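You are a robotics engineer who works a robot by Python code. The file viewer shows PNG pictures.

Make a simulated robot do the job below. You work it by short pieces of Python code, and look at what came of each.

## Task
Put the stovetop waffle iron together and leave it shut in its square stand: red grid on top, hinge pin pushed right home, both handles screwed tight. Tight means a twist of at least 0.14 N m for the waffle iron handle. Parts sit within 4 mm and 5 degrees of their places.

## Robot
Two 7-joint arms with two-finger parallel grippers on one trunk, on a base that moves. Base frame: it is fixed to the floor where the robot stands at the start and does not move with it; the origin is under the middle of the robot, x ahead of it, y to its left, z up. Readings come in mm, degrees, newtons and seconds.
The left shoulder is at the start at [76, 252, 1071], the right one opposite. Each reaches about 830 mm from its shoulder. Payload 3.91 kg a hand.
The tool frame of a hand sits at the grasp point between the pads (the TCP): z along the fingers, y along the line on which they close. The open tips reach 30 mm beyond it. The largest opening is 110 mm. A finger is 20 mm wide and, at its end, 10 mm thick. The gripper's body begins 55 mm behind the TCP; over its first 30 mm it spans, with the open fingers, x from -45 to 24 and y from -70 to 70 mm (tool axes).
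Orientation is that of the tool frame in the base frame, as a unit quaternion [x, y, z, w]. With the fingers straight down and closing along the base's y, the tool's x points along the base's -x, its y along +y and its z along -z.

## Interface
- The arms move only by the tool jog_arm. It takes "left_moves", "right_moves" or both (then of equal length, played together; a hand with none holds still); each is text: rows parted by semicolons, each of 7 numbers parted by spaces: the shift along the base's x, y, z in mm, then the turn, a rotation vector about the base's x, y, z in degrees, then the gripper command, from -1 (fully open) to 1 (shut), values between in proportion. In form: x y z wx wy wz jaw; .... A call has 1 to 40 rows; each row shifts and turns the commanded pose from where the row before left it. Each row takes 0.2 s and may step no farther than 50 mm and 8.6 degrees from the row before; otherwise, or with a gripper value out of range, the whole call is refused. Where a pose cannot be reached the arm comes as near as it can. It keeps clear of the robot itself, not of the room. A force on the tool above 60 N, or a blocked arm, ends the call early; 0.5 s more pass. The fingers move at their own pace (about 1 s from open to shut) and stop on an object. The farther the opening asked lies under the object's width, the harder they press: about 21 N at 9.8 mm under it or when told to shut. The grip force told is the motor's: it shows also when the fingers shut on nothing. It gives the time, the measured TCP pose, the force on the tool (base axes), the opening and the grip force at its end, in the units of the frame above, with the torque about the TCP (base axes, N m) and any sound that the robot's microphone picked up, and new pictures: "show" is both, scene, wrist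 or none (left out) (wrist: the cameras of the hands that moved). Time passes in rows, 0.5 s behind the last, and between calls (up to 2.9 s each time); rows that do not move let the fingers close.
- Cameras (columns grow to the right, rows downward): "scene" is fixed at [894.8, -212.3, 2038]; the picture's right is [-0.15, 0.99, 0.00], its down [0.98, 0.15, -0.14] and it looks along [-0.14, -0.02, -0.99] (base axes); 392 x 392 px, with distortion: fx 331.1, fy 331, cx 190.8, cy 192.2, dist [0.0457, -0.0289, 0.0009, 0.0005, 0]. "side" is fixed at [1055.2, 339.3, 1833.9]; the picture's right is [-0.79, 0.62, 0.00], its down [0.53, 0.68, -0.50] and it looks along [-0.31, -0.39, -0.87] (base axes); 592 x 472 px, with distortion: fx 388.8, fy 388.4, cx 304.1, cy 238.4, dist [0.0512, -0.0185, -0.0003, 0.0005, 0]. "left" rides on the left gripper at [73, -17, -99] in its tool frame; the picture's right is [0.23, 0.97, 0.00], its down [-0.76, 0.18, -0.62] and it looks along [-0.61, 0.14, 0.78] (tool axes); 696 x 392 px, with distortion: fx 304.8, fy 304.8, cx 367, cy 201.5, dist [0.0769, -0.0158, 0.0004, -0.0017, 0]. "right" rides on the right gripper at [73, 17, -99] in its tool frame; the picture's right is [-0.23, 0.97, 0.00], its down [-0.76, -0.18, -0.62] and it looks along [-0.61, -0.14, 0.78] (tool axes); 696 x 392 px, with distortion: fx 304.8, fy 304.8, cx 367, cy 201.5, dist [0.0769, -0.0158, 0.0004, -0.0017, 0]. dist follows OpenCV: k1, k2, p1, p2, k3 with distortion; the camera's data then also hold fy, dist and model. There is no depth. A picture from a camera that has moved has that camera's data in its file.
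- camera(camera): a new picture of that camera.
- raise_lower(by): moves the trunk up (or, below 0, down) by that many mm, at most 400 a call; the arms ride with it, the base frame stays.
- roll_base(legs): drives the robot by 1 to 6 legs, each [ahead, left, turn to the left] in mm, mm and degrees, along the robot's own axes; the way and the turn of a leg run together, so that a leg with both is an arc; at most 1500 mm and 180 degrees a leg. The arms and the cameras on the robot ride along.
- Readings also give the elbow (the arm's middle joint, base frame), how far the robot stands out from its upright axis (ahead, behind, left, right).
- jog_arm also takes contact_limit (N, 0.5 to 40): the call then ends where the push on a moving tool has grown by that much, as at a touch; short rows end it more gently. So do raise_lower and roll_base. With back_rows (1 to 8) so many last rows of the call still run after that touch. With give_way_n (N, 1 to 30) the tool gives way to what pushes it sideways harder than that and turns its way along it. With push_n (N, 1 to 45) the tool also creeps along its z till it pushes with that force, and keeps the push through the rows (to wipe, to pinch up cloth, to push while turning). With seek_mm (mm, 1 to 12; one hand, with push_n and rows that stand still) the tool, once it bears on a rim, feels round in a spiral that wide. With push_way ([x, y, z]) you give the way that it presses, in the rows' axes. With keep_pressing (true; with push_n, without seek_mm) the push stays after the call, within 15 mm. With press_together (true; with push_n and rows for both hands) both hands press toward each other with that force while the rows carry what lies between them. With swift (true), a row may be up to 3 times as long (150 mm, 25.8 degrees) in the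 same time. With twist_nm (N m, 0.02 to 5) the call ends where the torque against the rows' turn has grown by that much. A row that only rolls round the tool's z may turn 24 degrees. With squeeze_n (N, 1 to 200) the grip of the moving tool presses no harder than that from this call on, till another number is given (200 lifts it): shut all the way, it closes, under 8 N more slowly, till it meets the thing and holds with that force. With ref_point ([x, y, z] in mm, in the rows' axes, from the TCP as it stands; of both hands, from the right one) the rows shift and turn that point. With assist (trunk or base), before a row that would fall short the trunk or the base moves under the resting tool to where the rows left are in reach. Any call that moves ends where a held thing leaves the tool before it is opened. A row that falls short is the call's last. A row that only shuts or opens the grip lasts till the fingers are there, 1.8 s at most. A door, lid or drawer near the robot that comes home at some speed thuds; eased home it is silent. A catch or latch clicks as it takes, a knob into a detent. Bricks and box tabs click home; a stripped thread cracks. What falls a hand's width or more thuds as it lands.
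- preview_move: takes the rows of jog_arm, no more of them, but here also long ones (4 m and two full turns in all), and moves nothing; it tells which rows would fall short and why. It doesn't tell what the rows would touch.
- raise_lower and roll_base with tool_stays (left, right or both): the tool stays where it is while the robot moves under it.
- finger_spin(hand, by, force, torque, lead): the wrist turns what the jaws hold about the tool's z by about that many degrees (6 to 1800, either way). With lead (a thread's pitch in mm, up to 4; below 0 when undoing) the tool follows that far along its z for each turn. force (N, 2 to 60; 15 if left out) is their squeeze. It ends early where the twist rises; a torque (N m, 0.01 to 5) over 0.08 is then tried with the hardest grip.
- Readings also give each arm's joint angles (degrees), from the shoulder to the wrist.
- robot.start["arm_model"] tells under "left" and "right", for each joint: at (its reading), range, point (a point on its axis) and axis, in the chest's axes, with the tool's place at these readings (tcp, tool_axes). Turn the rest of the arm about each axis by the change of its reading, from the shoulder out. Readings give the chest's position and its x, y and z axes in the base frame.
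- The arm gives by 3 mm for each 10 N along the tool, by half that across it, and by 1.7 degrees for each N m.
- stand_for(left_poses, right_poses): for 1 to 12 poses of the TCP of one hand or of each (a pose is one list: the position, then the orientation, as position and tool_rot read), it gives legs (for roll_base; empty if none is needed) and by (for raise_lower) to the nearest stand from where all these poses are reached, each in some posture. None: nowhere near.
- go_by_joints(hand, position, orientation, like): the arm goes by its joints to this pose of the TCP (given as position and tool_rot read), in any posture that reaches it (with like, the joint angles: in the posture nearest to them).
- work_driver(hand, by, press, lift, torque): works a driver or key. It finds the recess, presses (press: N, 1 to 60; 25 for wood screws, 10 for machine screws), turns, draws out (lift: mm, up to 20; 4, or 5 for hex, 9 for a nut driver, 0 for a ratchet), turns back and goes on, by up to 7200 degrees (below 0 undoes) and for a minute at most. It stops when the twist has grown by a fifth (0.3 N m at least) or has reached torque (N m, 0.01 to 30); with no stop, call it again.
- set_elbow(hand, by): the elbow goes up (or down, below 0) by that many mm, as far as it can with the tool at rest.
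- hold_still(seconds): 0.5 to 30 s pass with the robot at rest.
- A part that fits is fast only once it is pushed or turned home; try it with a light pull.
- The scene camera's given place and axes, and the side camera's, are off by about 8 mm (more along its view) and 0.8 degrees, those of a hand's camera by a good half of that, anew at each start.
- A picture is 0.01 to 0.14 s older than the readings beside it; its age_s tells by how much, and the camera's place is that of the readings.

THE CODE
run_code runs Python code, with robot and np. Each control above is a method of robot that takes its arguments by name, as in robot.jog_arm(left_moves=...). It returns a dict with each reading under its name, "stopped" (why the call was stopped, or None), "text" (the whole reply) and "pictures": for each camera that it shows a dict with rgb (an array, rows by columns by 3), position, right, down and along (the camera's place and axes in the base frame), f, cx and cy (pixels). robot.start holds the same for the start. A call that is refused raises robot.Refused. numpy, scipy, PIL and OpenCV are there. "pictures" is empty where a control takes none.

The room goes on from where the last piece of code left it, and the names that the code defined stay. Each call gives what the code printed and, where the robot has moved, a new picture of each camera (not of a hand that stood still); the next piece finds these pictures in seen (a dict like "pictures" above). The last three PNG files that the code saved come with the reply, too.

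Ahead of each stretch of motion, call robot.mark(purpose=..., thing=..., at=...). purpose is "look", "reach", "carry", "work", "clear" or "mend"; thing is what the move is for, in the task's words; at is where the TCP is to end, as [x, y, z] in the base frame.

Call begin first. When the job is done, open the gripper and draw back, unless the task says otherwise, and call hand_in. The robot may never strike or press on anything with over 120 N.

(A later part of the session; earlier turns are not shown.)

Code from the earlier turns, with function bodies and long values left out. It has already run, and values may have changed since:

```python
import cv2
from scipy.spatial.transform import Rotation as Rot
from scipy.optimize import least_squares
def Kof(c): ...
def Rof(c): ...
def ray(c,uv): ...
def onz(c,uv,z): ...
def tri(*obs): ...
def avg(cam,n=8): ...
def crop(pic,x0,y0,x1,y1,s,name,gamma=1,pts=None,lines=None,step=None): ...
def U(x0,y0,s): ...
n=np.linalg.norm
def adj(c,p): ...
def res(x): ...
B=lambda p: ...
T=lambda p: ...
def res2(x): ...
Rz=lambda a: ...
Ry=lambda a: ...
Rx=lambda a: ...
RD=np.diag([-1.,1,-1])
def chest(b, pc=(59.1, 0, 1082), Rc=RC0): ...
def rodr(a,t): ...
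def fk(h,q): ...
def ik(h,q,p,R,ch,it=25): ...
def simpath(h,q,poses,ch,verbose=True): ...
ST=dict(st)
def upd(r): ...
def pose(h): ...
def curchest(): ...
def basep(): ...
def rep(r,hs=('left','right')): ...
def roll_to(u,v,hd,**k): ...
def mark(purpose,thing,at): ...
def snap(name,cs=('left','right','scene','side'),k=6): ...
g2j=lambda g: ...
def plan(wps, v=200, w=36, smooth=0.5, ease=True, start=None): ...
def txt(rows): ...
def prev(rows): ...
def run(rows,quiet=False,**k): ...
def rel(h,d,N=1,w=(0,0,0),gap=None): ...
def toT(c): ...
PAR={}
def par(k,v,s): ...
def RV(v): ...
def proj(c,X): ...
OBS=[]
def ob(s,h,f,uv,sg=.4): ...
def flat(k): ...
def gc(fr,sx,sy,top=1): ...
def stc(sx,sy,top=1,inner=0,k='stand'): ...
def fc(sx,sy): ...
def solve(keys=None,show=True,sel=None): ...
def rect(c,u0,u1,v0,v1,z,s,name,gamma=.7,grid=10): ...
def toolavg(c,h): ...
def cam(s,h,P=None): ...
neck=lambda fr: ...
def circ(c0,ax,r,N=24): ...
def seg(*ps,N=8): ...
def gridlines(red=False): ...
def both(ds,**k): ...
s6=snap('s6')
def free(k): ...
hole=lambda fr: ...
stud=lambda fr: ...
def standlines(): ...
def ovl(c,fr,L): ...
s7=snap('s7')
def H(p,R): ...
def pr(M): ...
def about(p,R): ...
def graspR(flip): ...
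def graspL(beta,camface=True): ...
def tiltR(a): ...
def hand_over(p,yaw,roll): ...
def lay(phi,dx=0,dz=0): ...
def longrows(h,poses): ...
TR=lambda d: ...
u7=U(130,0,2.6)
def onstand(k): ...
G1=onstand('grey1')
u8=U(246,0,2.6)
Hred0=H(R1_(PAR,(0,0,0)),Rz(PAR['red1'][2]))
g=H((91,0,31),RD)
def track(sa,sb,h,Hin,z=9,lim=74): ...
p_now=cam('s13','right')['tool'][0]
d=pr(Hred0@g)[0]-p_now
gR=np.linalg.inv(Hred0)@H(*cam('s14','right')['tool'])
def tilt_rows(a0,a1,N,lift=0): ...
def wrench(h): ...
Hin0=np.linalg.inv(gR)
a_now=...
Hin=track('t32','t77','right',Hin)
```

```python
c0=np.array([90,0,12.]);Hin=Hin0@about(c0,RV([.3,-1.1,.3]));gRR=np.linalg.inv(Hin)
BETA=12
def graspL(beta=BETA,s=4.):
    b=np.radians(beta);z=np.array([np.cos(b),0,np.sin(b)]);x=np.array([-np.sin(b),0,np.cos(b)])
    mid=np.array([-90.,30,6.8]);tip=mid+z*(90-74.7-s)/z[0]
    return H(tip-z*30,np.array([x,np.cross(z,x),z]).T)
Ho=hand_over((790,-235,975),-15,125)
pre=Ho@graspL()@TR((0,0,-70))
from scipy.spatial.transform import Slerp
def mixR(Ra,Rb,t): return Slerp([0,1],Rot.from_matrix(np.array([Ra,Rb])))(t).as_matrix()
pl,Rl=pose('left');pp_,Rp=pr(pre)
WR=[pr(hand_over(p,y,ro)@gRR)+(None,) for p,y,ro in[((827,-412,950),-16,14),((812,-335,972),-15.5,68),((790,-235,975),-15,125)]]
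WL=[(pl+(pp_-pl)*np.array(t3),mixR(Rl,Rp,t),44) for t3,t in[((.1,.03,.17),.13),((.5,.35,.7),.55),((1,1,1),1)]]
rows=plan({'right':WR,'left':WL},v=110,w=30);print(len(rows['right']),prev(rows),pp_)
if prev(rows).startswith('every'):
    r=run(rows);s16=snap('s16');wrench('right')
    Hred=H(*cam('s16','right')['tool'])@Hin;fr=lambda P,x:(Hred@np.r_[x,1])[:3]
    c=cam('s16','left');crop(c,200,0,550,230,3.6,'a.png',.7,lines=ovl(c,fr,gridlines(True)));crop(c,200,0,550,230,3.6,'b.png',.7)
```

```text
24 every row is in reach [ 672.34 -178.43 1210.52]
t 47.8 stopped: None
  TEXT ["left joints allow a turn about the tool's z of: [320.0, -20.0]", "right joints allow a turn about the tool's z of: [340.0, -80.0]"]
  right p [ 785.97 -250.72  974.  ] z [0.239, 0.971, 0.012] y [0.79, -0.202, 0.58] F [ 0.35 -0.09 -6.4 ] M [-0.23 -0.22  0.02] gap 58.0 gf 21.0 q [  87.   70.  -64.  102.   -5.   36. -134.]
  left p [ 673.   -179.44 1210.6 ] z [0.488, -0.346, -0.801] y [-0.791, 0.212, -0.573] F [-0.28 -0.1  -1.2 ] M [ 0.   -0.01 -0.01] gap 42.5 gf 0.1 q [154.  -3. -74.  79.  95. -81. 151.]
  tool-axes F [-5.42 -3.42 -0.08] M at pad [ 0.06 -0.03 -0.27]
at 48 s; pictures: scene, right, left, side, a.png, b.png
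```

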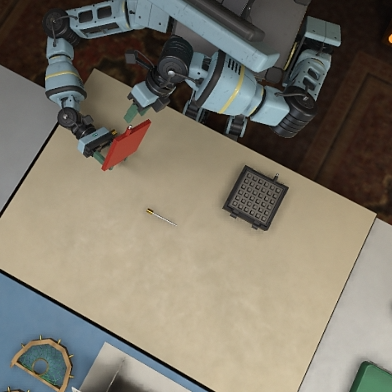

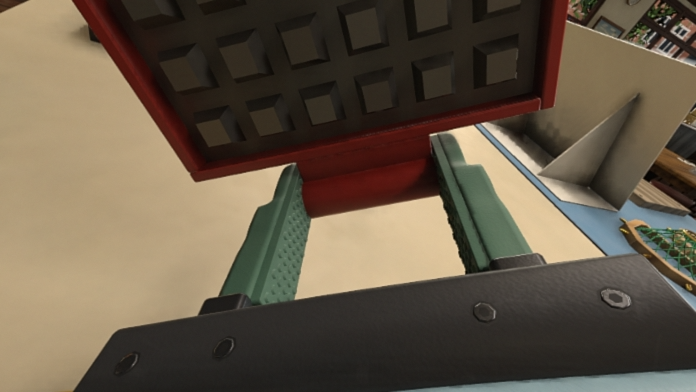

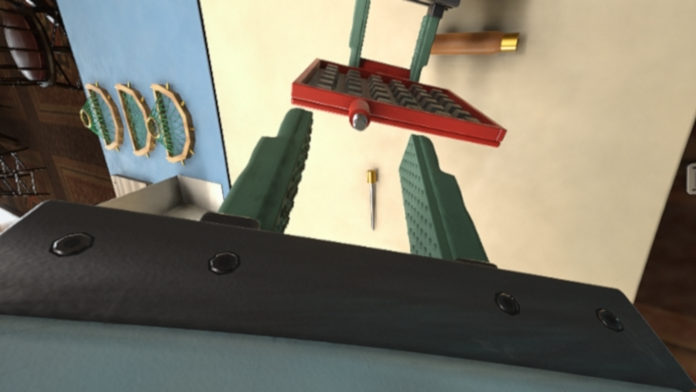

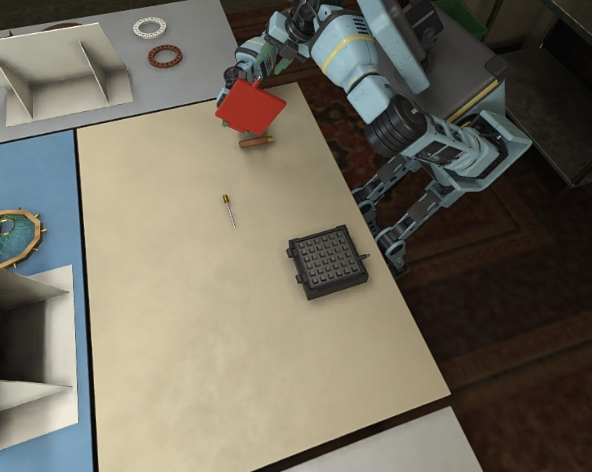

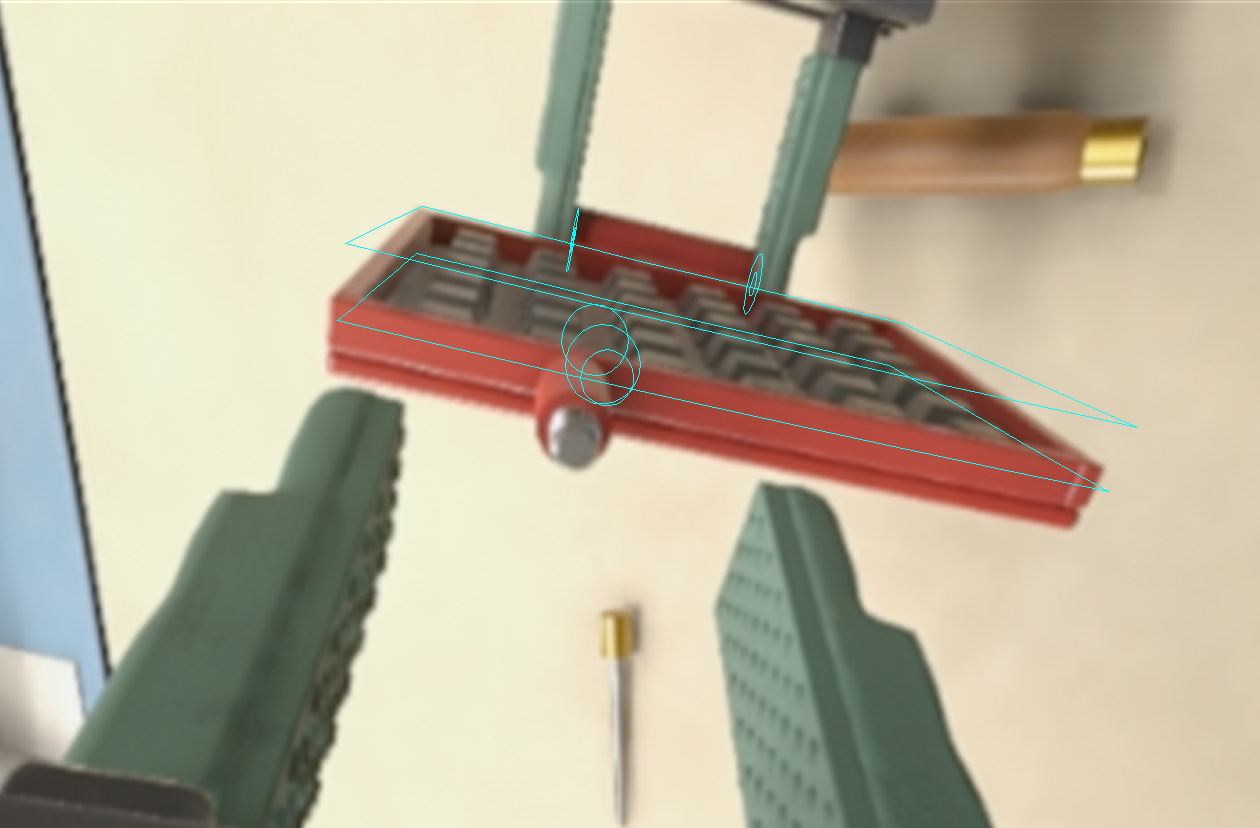

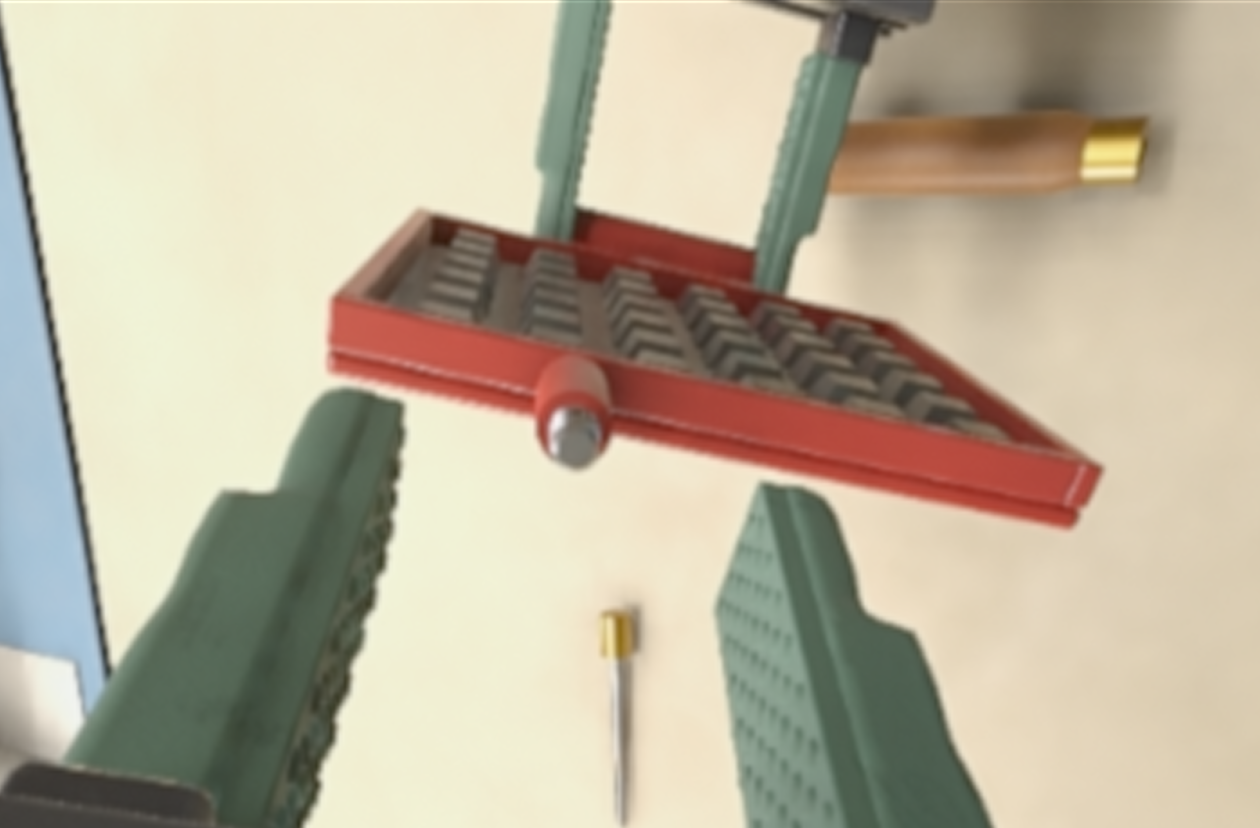

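```python
def relH(k,H0):
    par(k,np.zeros(6),[15]*3+[8]*3)
    f=lambda P,x:H0[:3,:3]@(RV(P[k][3:])@np.array(x,float)+P[k][:3])+H0[:3,3]
    f.H=lambda:H0@H(PAR[k][:3],RV(PAR[k][3:]));return f
R16=relH('red16',Hred.copy());u9=U(200,0,3.6)
for f,xy in[(gc(R16,-1,1),(331,296)),(gc(R16,-1,1,0),(328,371)),(gc(R16,-1,-1),(1104,466)),(gc(R16,-1,-1,0),(1073,530)),(gc(R16,1,1),(420,208)),(gc(R16,1,-1),(890,321)),(stud(R16),(574,440))]: ob('s16','left',f,u9(*xy))
ob('s16','right',gc(R16,1,-1),(193.5,181.5),.8);ob('s16','right',gc(R16,1,1),(553.5,107),.8)
for f,xy in[(fc(1,-1),(403,402)),(fc(1,1),(761,482)),(fc(-1,1),(715,604))]: ob('s16','left',f,u9(*xy),.5)
solve(show=['red16','G','N','m_left','e_s16_left','e_s16_right'])
Hred=R16.H();print(np.linalg.inv(H(*cam('s16','left')['tool']))@Hred@graspL())
print('plane normal',Hred[:3,2])
c=cam('s16','left');crop(c,200,0,550,230,3.6,'a.png',.7,lines=ovl(c,R16,gridlines(True)))
s16b=snap('s16b',('left',));print(abs(s16b['left']['rgbf']-s16['left']['rgbf'])[60:150,280:510].mean(),s16b['left']['age_s'])
```

```text
rms 0.872823808949837 big [('s1', 'left', [232.7, 131.5], [-1.1, 4.7]), ('s16', 'left', [447.2, 89.2], [5.6, 0.7])]
m_left [-5.91  5.52  0.72 -0.01 -0.62 -0.07] +- [0.37 0.32 0.7  0.11 0.14 0.08]
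G [74.54 12.84] +- [0.11 0.18]
N [100.61  29.92   7.43  11.58] +- [0.25 0.19 0.33 0.23]
red16 [ 1.56  0.58 -4.77 -0.38 -3.28 -0.46] +- [0.63 0.55 0.6  0.17 0.2  0.16]
e_s16_left [-0.8   0.12  0.04 -0.01  0.08  0.01] +- [0.65 0.56 0.53 0.11 0.12 0.12]
e_s16_right [ 0.8  -0.13 -0.04  0.03  0.03 -0.04] +- [0.65 0.56 0.53 0.12 0.11 0.12]
[[  1.     0.01   0.05 -11.67]
 [ -0.01   1.    -0.     1.35]
 [ -0.05   0.     1.    67.58]
 [  0.     0.     0.     1.  ]]
plane normal [-0.28 -0.96  0.05]
4.35256038647343 0.11
at 48 s; pictures: a.png
```

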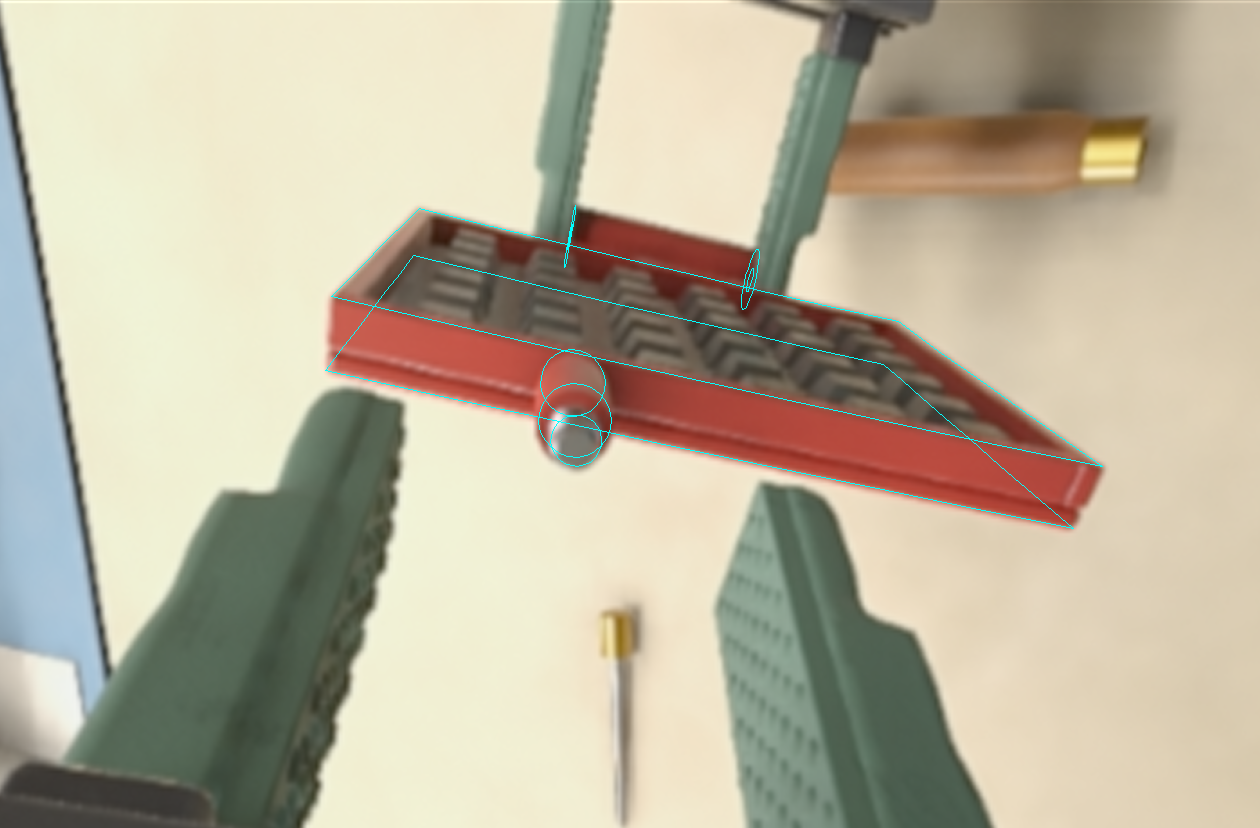

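```python
def shift(ca,cb,x0,y0,x1,y1):
    a,b=[c['rgbf'][y0:y1,x0:x1].mean(2).astype(np.float32) for c in(ca,cb)]
    M=np.eye(2,3,dtype=np.float32);cv2.findTransformECC(a,b,M,cv2.MOTION_TRANSLATION);return M[:,2]
s16c=snap('s16c',('left',))
sh=shift(s16['left'],s16c['left'],340,90,380,135);print(shift(s16['left'],s16b['left'],340,90,380,135),sh,shift(s16['left'],s16c['left'],360,160,390,200))
if n(sh)<1.5:
    tgt=Hred@graspL(BETA+1.5,3.5)
    rows=plan({'left':[pr(tgt@TR((0,0,-27)))+(32,)]},v=60,start={'left':cam('s16','left')['tool']})
    mark('reach','red grid',pr(tgt)[0]);r=run(rows);s17=snap('s17',('left','right'))
    c=cam('s17','left');crop(c,200,0,550,230,3.6,'a.png',.7,lines=ovl(c,R16,gridlines(True)));crop(c,200,0,550,230,3.6,'b.png',.7)
```

```text
[ 0.   -0.02] [ 0. -0.] [-0.    0.01]
t 49.2 stopped: None
  TEXT ["left joints allow a turn about the tool's z of: [320.0, -20.0]"]
  left p [ 696.9  -178.93 1174.3 ] z [0.465, -0.409, -0.785] y [-0.792, 0.204, -0.575] F [-0.88 -0.21 -0.7 ] M [-0.03 -0.02  0.01] gap 31.9 gf 0.0 q [148.  -1. -76.  81.  92. -76. 150.]
at 49 s; pictures: scene, left, side, a.png, b.png
```

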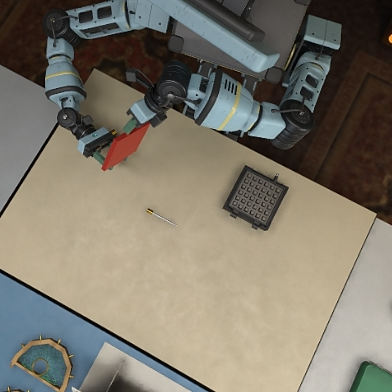

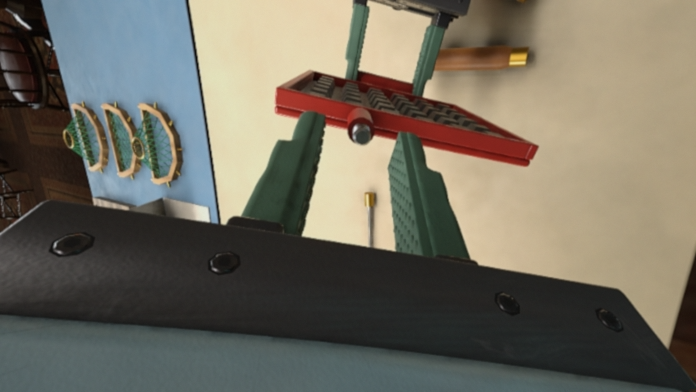

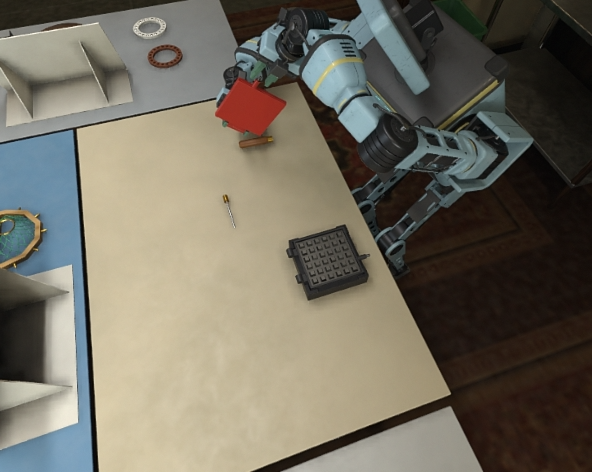

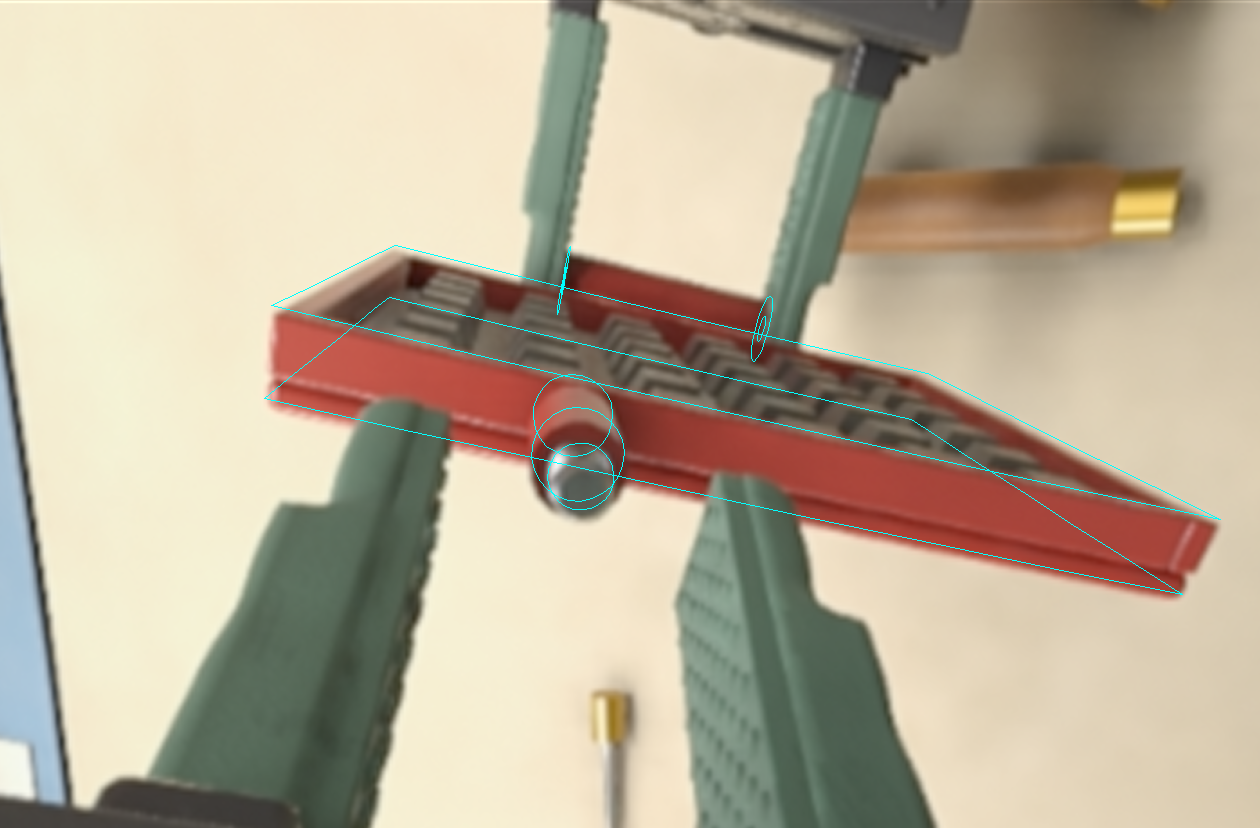

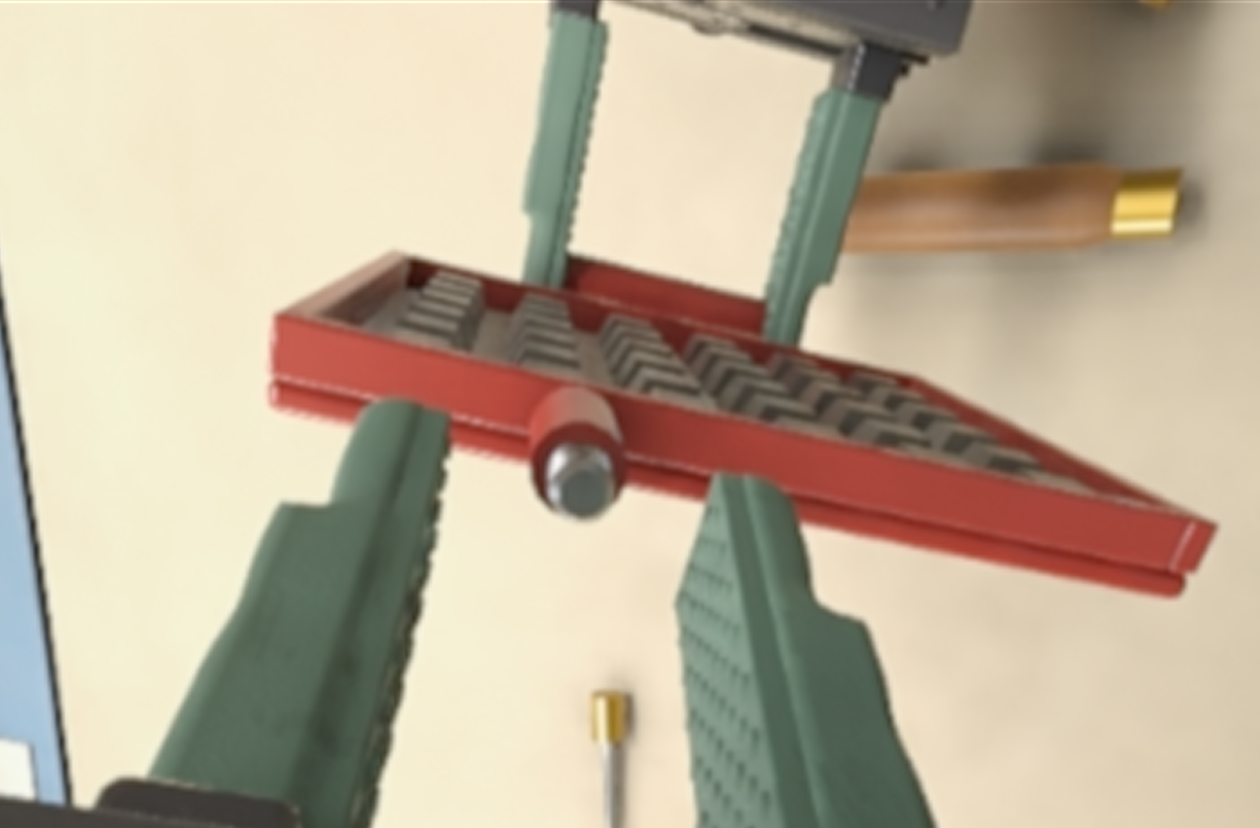

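```python
for f,xy in[(gc(R16,-1,1),(274,313)),(gc(R16,-1,1,0),(267,405)),(gc(R16,-1,-1),(1219,522)),(gc(R16,-1,-1,0),(1181,599)),(gc(R16,1,1),(395,250)),(stud(R16),(583,487)),(fc(1,1),(716,473)),(fc(-1,1),(675,598))]: ob('s17','left',f,u9(*xy))
OBS[:]=[o for o in OBS if not any(n(o[3]-np.array(b))<.2 for b in([232.7,131.5],[447.2,89.2]))]
solve(keys=['red16','e_s16_left','e_s17_left','e_s16_right'],sel=['s16','s17'])
Hred=R16.H();tgt=Hred@graspL(BETA+1.5,3.0);pc,Rc=cam('s17','left')['tool'];d=pr(tgt)[0]-pc;print(Rc.T@d)
r=run({'left':rel('left',d,6)},contact_limit=3)
if not r['stopped']:
    r=run({'left':rel('left',(0,0,0),1,gap=0)});rep(r,['right']);s18=snap('s18',('left','right'))
    c=cam('s18','left');crop(c,200,0,600,230,3.2,'a.png',.7,lines=ovl(c,R16,gridlines(True)))
```

```text
rms 0.9180236697564367 big []
red16 [ 1.64  0.47 -5.05 -0.45 -3.31 -0.46] +- [0.42 0.42 0.42 0.11 0.12 0.1 ]
[ 0.8   0.03 27.59]
t 50.8 stopped: None
  TEXT ["left joints allow a turn about the tool's z of: [320.0, -20.0]"]
  left p [ 708.58 -191.24 1150.4 ] z [0.466, -0.407, -0.785] y [-0.792, 0.202, -0.575] F [-0.21 -0.6   0.3 ] M [ 0.   -0.03  0.03] gap 31.9 gf 0.1 q [146.  -3. -77.  80.  89. -74. 150.]
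t 51.6 stopped: None
  TEXT ["left joints allow a turn about the tool's z of: [320.0, -20.0]"]
  left p [ 708.43 -191.4  1150.8 ] z [0.466, -0.408, -0.785] y [-0.794, 0.2, -0.574] F [0.09 0.03 1.  ] M [ 0.   -0.04  0.03] gap 12.7 gf 21.3 q [146.  -3. -77.  80.  89. -74. 150.]
t 51.6 stopped: None
  TEXT ["left joints allow a turn about the tool's z of: [320.0, -20.0]"]
  right p [ 786.13 -250.87  973.7 ] z [0.24, 0.971, 0.012] y [0.791, -0.203, 0.577] F [ 0.17 -0.47 -7.5 ] M [-0.18 -0.28 -0.01] gap 57.8 gf 21.1 q [  87.   70.  -64.  102.   -5.   37. -134.]
at 52 s; pictures: scene, left, side, a.png
```

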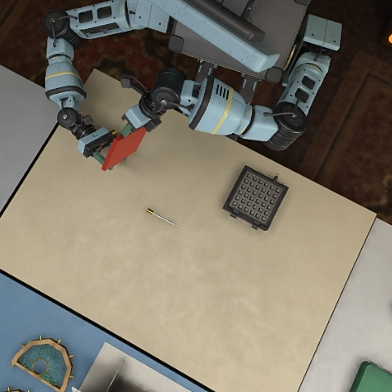

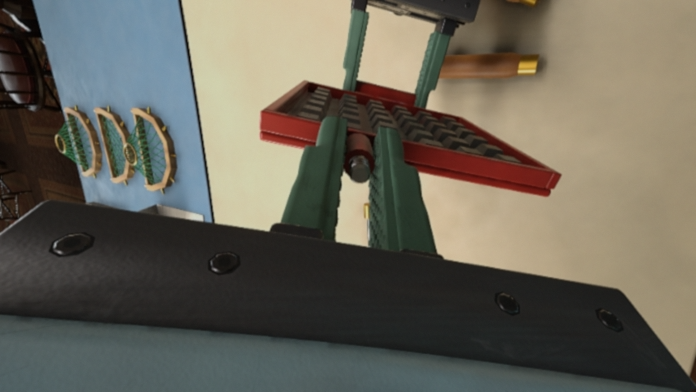

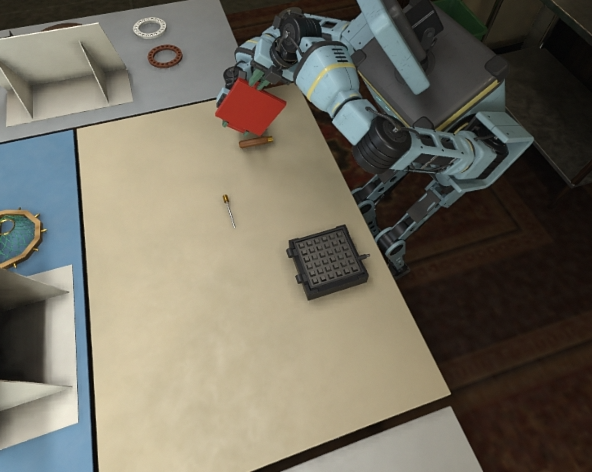

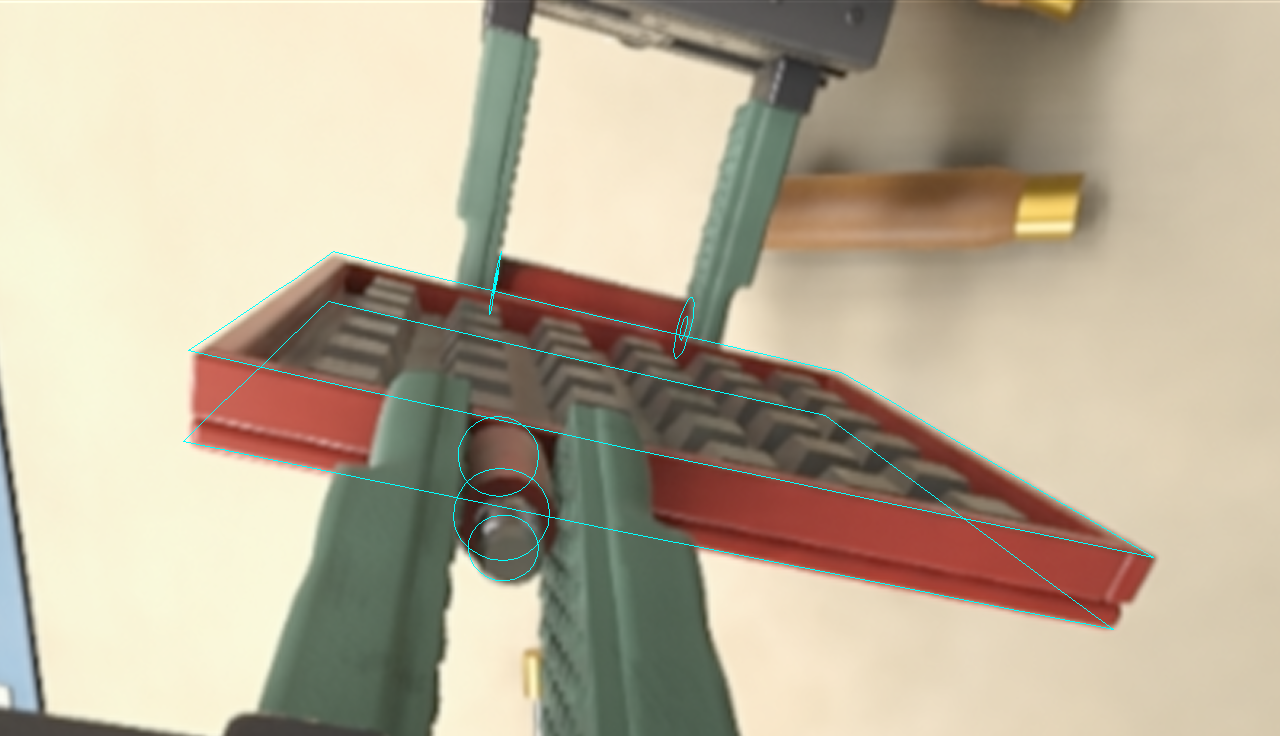

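```python
mark('clear','red grid',pose('right')[0]-pose('right')[1][:,2]*50)
r=run({'right':rel('right',(0,0,0),1,gap=66)});rep(r,['left']);wrench('left');s19=snap('s19',('left','right'))
c=cam('s19','left');crop(c,200,0,600,230,3.2,'a.png',.7)
```

```text
t 52.4 stopped: None
  TEXT ["right joints allow a turn about the tool's z of: [340.0, -80.0]"]
  right p [ 786.57 -248.81  974.2 ] z [0.239, 0.971, 0.013] y [0.791, -0.202, 0.578] F [-0.24 -0.83  0.6 ] M [0.03 0.03 0.02] gap 66.3 gf 0.1 q [  87.   70.  -64.  102.   -5.   36. -134.]
t 52.4 stopped: None
  TEXT ["right joints allow a turn about the tool's z of: [340.0, -80.0]"]
  left p [ 709.53 -191.54 1149.5 ] z [0.459, -0.405, -0.791] y [-0.797, 0.204, -0.568] F [-0.01  0.32  0.  ] M [0.08 0.08 0.02] gap 12.6 gf 21.2 q [146.  -4. -77.  79.  90. -74. 149.]
  tool-axes F [-0.28  0.07 -0.13] M at pad [-0.1  -0.05 -0.01]
at 52 s; pictures: scene, right, side, a.png
```

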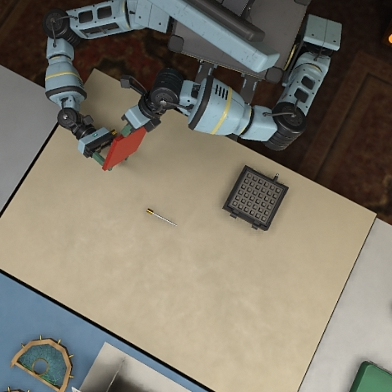

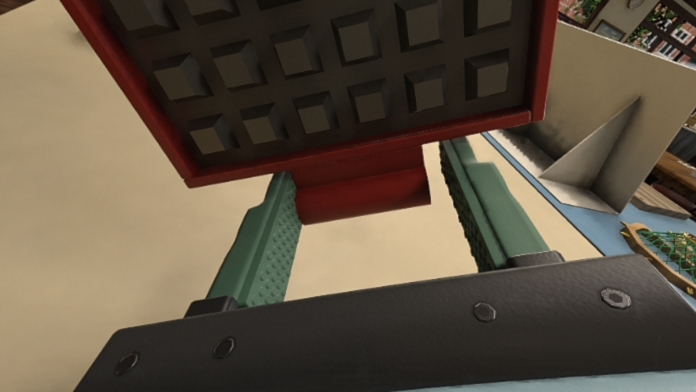

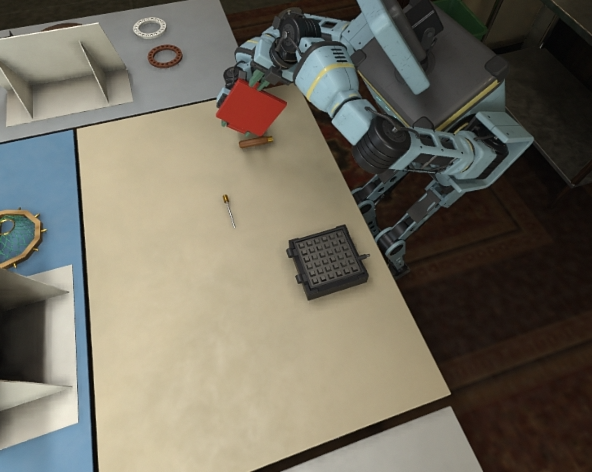

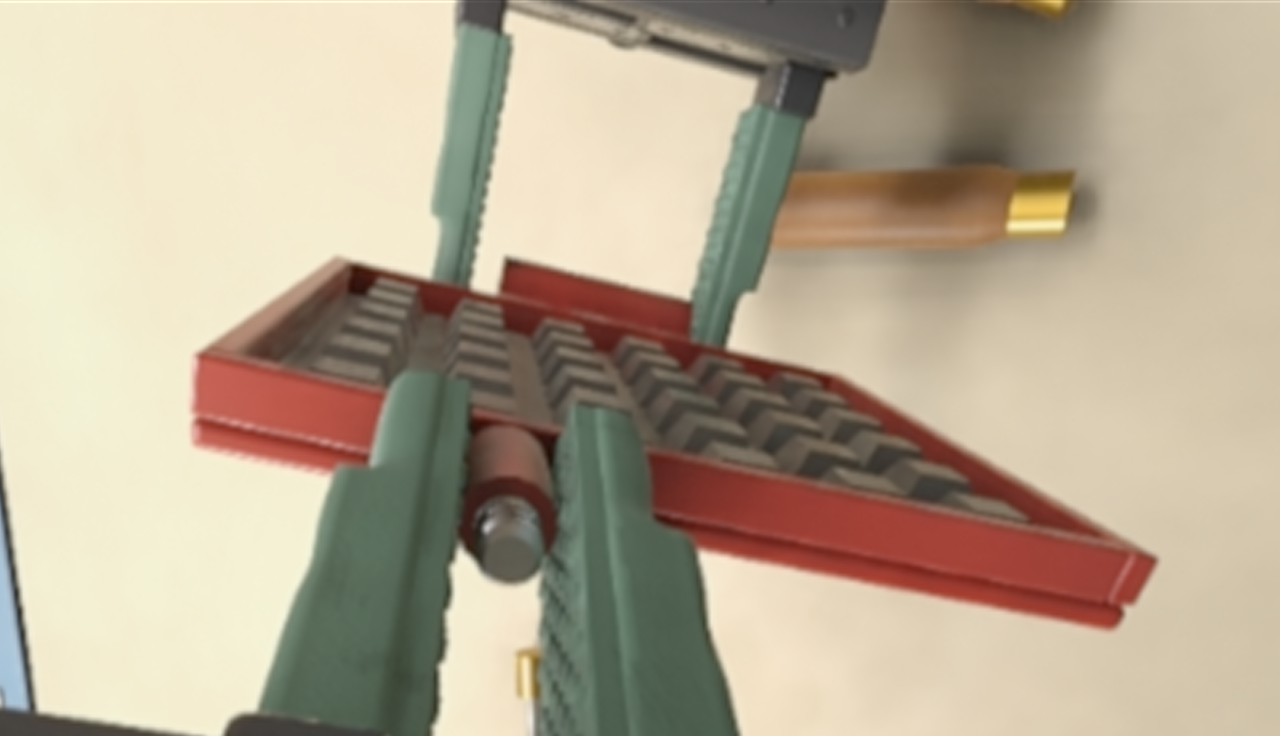

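```python
crop(s7['right'],75,275,235,335,8,'a.png',.8)
crop(s6['right'],100,250,250,305,8,'b.png',.8)
crop(s16['left'],350,160,400,240,10,'c.png',1.3)
```

```text
at 52 s; pictures: a.png, b.png, c.png
```

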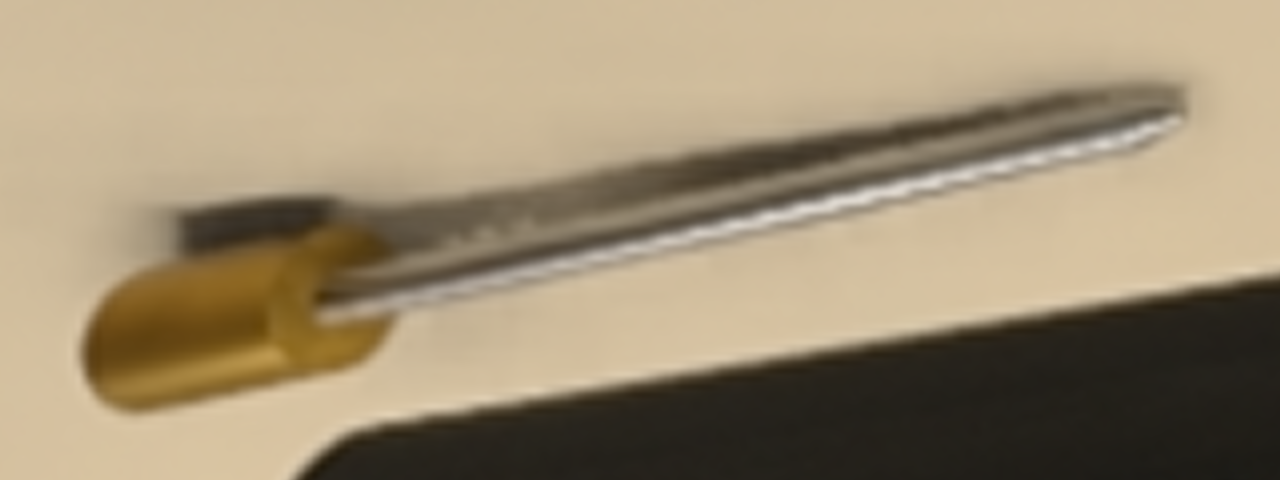

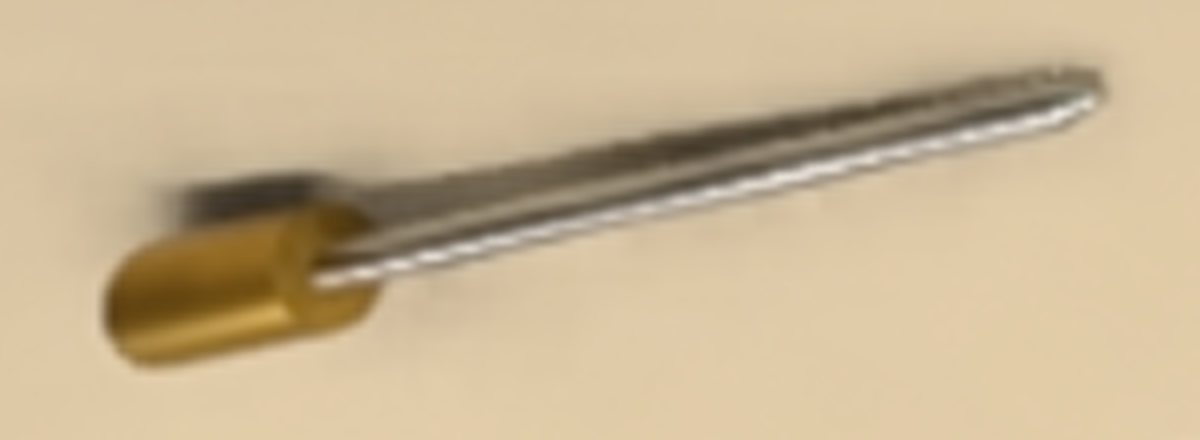

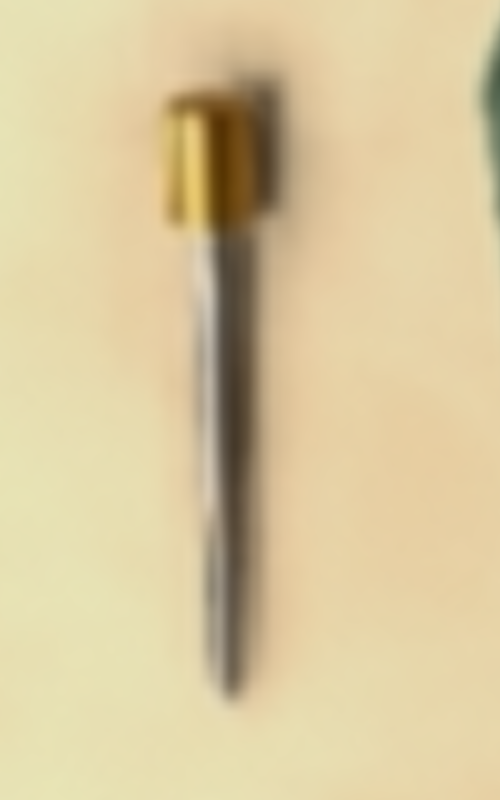

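```python
p7,p6,p16,p9,p1=U(75,275,8),U(100,250,8),U(350,160,10),U(525,70,7),U(20,130,9)
C=lambda s,h='right':cam(s,h)
tip,e=tri((C('s7'),p7(1186,110)),(C('s6'),p6(1103,90)),(C('s16','left'),p16(231,700)),(C('s9'),p9(1172,76)),(C('s1'),p1(1072,262)),(C('s8'),u8(224,595)));print(tip,e)
sho,e=tri((C('s7'),p7(330,297)),(C('s6'),p6(326,268)),(C('s16','left'),p16(213,222)),(C('s9'),p9(290,622)),(C('s1'),p1(315,218)));print(sho,e)
end,e=tri((C('s10'),(34.5,260)),(C('s12'),u7(87,444)),(C('s16','left'),p16(210,100)),(C('s9'),p9(127,727)),(C('s7'),p7(148,338)));print(end,e)
print(n(tip-sho),n(sho-end),(tip-end)/n(tip-end))
print(n(onz(C('s9'),p9(88,683),848)-onz(C('s9'),p9(165,771),848)))
# red grid in the left hand
R19=relH('red19',Hred.copy());u10=U(200,0,3.2)
for f,xy in[(gc(R19,-1,1),(195,354)),(gc(R19,-1,1,0),(190,444)),(gc(R19,-1,-1),(1160,559)),(gc(R19,-1,-1,0),(1117,631)),(gc(R19,1,1),(338,256)),(stud(R19),(512,555))]: ob('s19','left',f,u10(*xy))
solve(keys=['red19'],sel=['s19'])
HinL=np.linalg.inv(H(*cam('s19','left')['tool']))@R19.H();gL=np.linalg.inv(HinL);print(gL)
Hgrey=H(G1(PAR,(0,0,0)),Rz(PAR['grey1'][2]));hh=PAR['G'][1]
def lay(phi,dx=0,dz=0):
    R=Ry(phi)@Rx(180);return Hgrey@H(np.array([94.1+dx,0,hh+dz])-R@np.array([94.1,0,hh]),R)
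for ph in(90,80,45,0): print(ph,pr(lay(ph)@gL))
```

```text
[878.56  33.87 843.21] [0.8, 0.4, 1.8, 1.6, 0.3, 1.0]
[878.6  -62.83 849.57] [1.2, 0.8, 1.3, 1.6, 0.4]
[878.51 -84.8  851.11] [1.1, 2.3, 2.0, 1.4, 1.3]
96.90719193569919 22.02402417979957 [ 0.    1.   -0.07]
21.493367369412177
rms 0.9039899805172192 big []
red19 [ 1.45 -2.2  -0.28  0.11  0.1  -0.47] +- [0.22 0.14 0.2  0.08 0.14 0.1 ]
[[  -0.22    0.      0.97 -105.96]
 [  -0.     -1.      0.     29.9 ]
 [   0.97   -0.      0.22    2.93]
 [   0.      0.      0.      1.  ]]
90 (array([ 764.51,  204.51, 1095.04]), array([[-0.97, -0.  , -0.22],
       [-0.  ,  1.  , -0.  ],
       [ 0.22, -0.  , -0.97]]))
80 (array([ 729.62,  204.35, 1093.72]), array([[-1.  , -0.  , -0.05],
       [-0.  ,  1.  , -0.  ],
       [ 0.05, -0.  , -1.  ]]))
45 (array([ 620.15,  203.83, 1043.45]), array([[-0.85, -0.  ,  0.53],
       [-0.  ,  1.  ,  0.  ],
       [-0.53, -0.  , -0.85]]))
0 (array([554.55, 203.52, 904.88]), array([[-0.22, -0.  ,  0.97],
       [ 0.  ,  1.  ,  0.  ],
       [-0.97,  0.  , -0.22]]))
at 52 s; pictures: none, as the robot has not moved
```

```python
pinc=(sho+end)/2;pind=(tip-end)/n(tip-end)
Rpin=Rx(3)@Rz(-90)@RD;print(Rpin[:,0],Rpin[:,2])
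ppick=pinc-Rpin[:,2]*21.5;print(ppick)
pR,RR=pose('right')
PR=[(pR-RR[:,2]*35,RR),(ppick+[-40,-110,90],mixR(RR,Rpin,.55)),(ppick+[0,0,40],Rpin),(ppick,Rpin)]
carry=TR((25,-140,45))@about((754,204,0),Rz(5))@lay(88)@gL
PL=[pose('left'),((pose('left')[0]+pr(carry)[0])/2+[0,0,10],mixR(pose('left')[1],pr(carry)[1],.55)),pr(carry),pr(carry)]
oR=simpath('right',ST['right_joint angles'],PR,curchest());oL=simpath('left',ST['left_joint angles'],PL,curchest())
print(prev({'right':longrows('right',PR),'left':longrows('left',PL)}))
Rins=Rx(3.8)@Rpin
for b in[(160,70,5),(170,100,10),(170,130,0)]:
    print(b)
    simpath('left',oL[-1][0],[pr(lay(ph,0,dz)@gL) for ph,dz in((87,40),(87,0),(60,0),(30,0),(0,0))],chest(b))
    simpath('right',oR[-1][0],[((754.6,60,916),Rins),((754.6,160,916),Rins)],chest(b))
```

```text
[-0.    1.    0.05] [ 0.    0.05 -1.  ]
[878.56 -74.94 871.81]
right [ 778. -283.  974.] [  84.   74.  -62.  103.   -2.   41. -136.] err 0.0 0.0 max 0.0 elb [ 470. -623. 1013.] wr [ 733. -467.  971.] d 447
right [ 839. -185.  962.] [132.  51. -99.  95. -67.  48. -52.] err 0.0 0.0 max 0.1 elb [ 584. -531. 1108.] wr [ 795. -306. 1102.] d 478
right [879. -75. 912.] [ 132.    7. -110.   46.  -67.   82.  -44.] err 0.2 0.0 max 0.2 elb [ 646. -287. 1123.] wr [ 878.  -85. 1102.] d 612
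right [879. -75. 872.] [ 129.    7. -111.   47.  -68.   78.  -44.] err 0.0 0.0 max 0.0 elb [ 648. -286. 1103.] wr [ 879.  -85. 1062.] d 612
left [ 710. -192. 1150.] [146.  -3. -77.  79.  90. -74. 149.] err 0.0 0.0 max 0.0 elb [ 537.  169. 1212.] wr [ 622. -115. 1300.] d 531
left [ 746.  -63. 1155.] [ 143.    0.  -73.   56.  108. -100.   88.] err 0.0 0.0 max 0.0 elb [ 541.  190. 1199.] wr [ 736.   -6. 1336.] d 594
left [ 782.   65. 1140.] [ 154.  -12. -142.   20.  158. -114.   21.] err 4.0 0.5 max 4.5 elb [ 528.  130. 1226.] wr [ 813.   69. 1325.] d 640
left [ 782.   65. 1140.] [ 154.  -12. -142.   20.  158. -114.   21.] err 4.0 0.5 max 4.5 elb [ 528.  130. 1226.] wr [ 813.   69. 1325.] d 640
left hand would fall short: row 3, 4 (row 3: the arm would meet the robot's body; short by 22.0 mm and 6.0 degrees; the last pose is in reach with the trunk moved by 50.0 mm; with assist the robot looks for a place from which the rows are in reach)
(160, 70, 5)
left [ 754.  204. 1135.] [ 156.   -8. -143.   25.  157. -111.   20.] err 0.0 0.0 max 0.0 elb [ 502.  286. 1235.] wr [ 787.  205. 1322.] d 638
left [ 754.  204. 1095.] [ 158.   -5. -143.   39.  157. -101.   22.] err 0.0 0.0 max 0.1 elb [ 497.  306. 1247.] wr [ 787.  205. 1282.] d 623
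left [ 663.  204. 1073.] [ 167.   24. -115.  102.  115.  -72.   64.] err 0.1 0.0 max 0.3 elb [ 433.  457. 1288.] wr [ 608.  204. 1255.] d 452
left [ 586.  204. 1004.] [ 170.   25. -120.  141.   65.  -68.  117.] err 0.2 0.0 max 0.2 elb [ 422.  466. 1294.] wr [ 447.  203. 1133.] d 272
left [555. 204. 905.] [ 148.  -13. -145.  141.   29. -110.  167.] err 30.9 2.6 max 44.1 elb [ 519.  265. 1192.] wr [388. 179. 926.] d 272
right [755.  60. 916.] [ 137.   16. -109.   76.  -68.   74.  -30.] err 0.0 0.0 max 0.1 elb [ 580. -213. 1151.] wr [ 755.   37. 1105.] d 541
right [755. 160. 916.] [ 135.   -0. -108.   59.  -66.   76.  -30.] err 0.0 0.0 max 0.0 elb [ 580. -115. 1137.] wr [ 755.  137. 1105.] d 587
(170, 100, 10)
left [ 754.  204. 1135.] [ 154.  -16. -146.   18.  162. -114.   17.] err 31.1 0.7 max 31.8 elb [ 496.  306. 1218.] wr [ 779.  237. 1322.] d 642
left [ 754.  204. 1095.] [ 149.  -19. -146.   16.  162. -111.   19.] err 0.2 0.0 max 5.2 elb [ 503.  286. 1193.] wr [ 787.  205. 1282.] d 642
left [ 663.  204. 1073.] [ 149.  -21. -146.   14.  162. -101.   20.] err 124.4 16.9 max 141.3 elb [ 501.  275. 1191.] wr [ 782.  188. 1286.] d 643
left [ 586.  204. 1004.] [ 149.  -21. -146.   14.  162.  -98.   18.] err 228.6 43.7 max 272.3 elb [ 501.  275. 1191.] wr [ 782.  188. 1286.] d 643
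left [555. 204. 905.] [ 149.  -21. -146.   14.  162.  -98.   17.] err 307.5 73.6 max 381.1 elb [ 501.  275. 1191.] wr [ 782.  188. 1286.] d 643
right [755.  60. 916.] [ 141.   30. -112.   89.  -70.   72.  -26.] err 0.0 0.0 max 0.0 elb [ 599. -223. 1159.] wr [ 755.   37. 1105.] d 498
right [755. 160. 916.] [ 138.   14. -110.   76.  -68.   73.  -23.] err 0.0 0.0 max 0.0 elb [ 613. -132. 1153.] wr [ 755.  137. 1105.] d 541
(170, 130, 0)
left [ 754.  204. 1135.] [ 162.   -5. -142.   40.  160. -104.   29.] err 0.0 0.0 max 0.0 elb [ 512.  335. 1268.] wr [ 787.  205. 1322.] d 622
left [ 754.  204. 1095.] [ 162.   -3. -142.   49.  159.  -96.   30.] err 0.0 0.0 max 0.0 elb [ 513.  347. 1269.] wr [ 787.  205. 1282.] d 607
left [ 663.  204. 1073.] [ 168.   22. -113.  104.  114.  -74.   73.] err 0.1 0.0 max 0.1 elb [ 476.  480. 1293.] wr [ 608.  204. 1255.] d 443
left [ 586.  204. 1004.] [ 170.   18. -116.  140.   71.  -73.  125.] err 0.1 0.0 max 0.1 elb [ 472.  458. 1305.] wr [ 447.  203. 1133.] d 276
left [555. 204. 905.] [ 161.  -17. -134.  140.   47.  -95.  164.] err 37.9 6.3 max 44.2 elb [ 501.  267. 1254.] wr [404. 177. 975.] d 276
right [755.  60. 916.] [ 138.   18. -109.   78.  -68.   74.  -35.] err 0.0 0.0 max 0.1 elb [ 561. -199. 1151.] wr [ 755.   37. 1105.] d 534
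right [755. 160. 916.] [ 135.    3. -107.   65.  -67.   75.  -32.] err 0.0 0.0 max 0.0 elb [ 572. -109. 1142.] wr [ 755.  137. 1105.] d 572
at 52 s; pictures: scene, side
```

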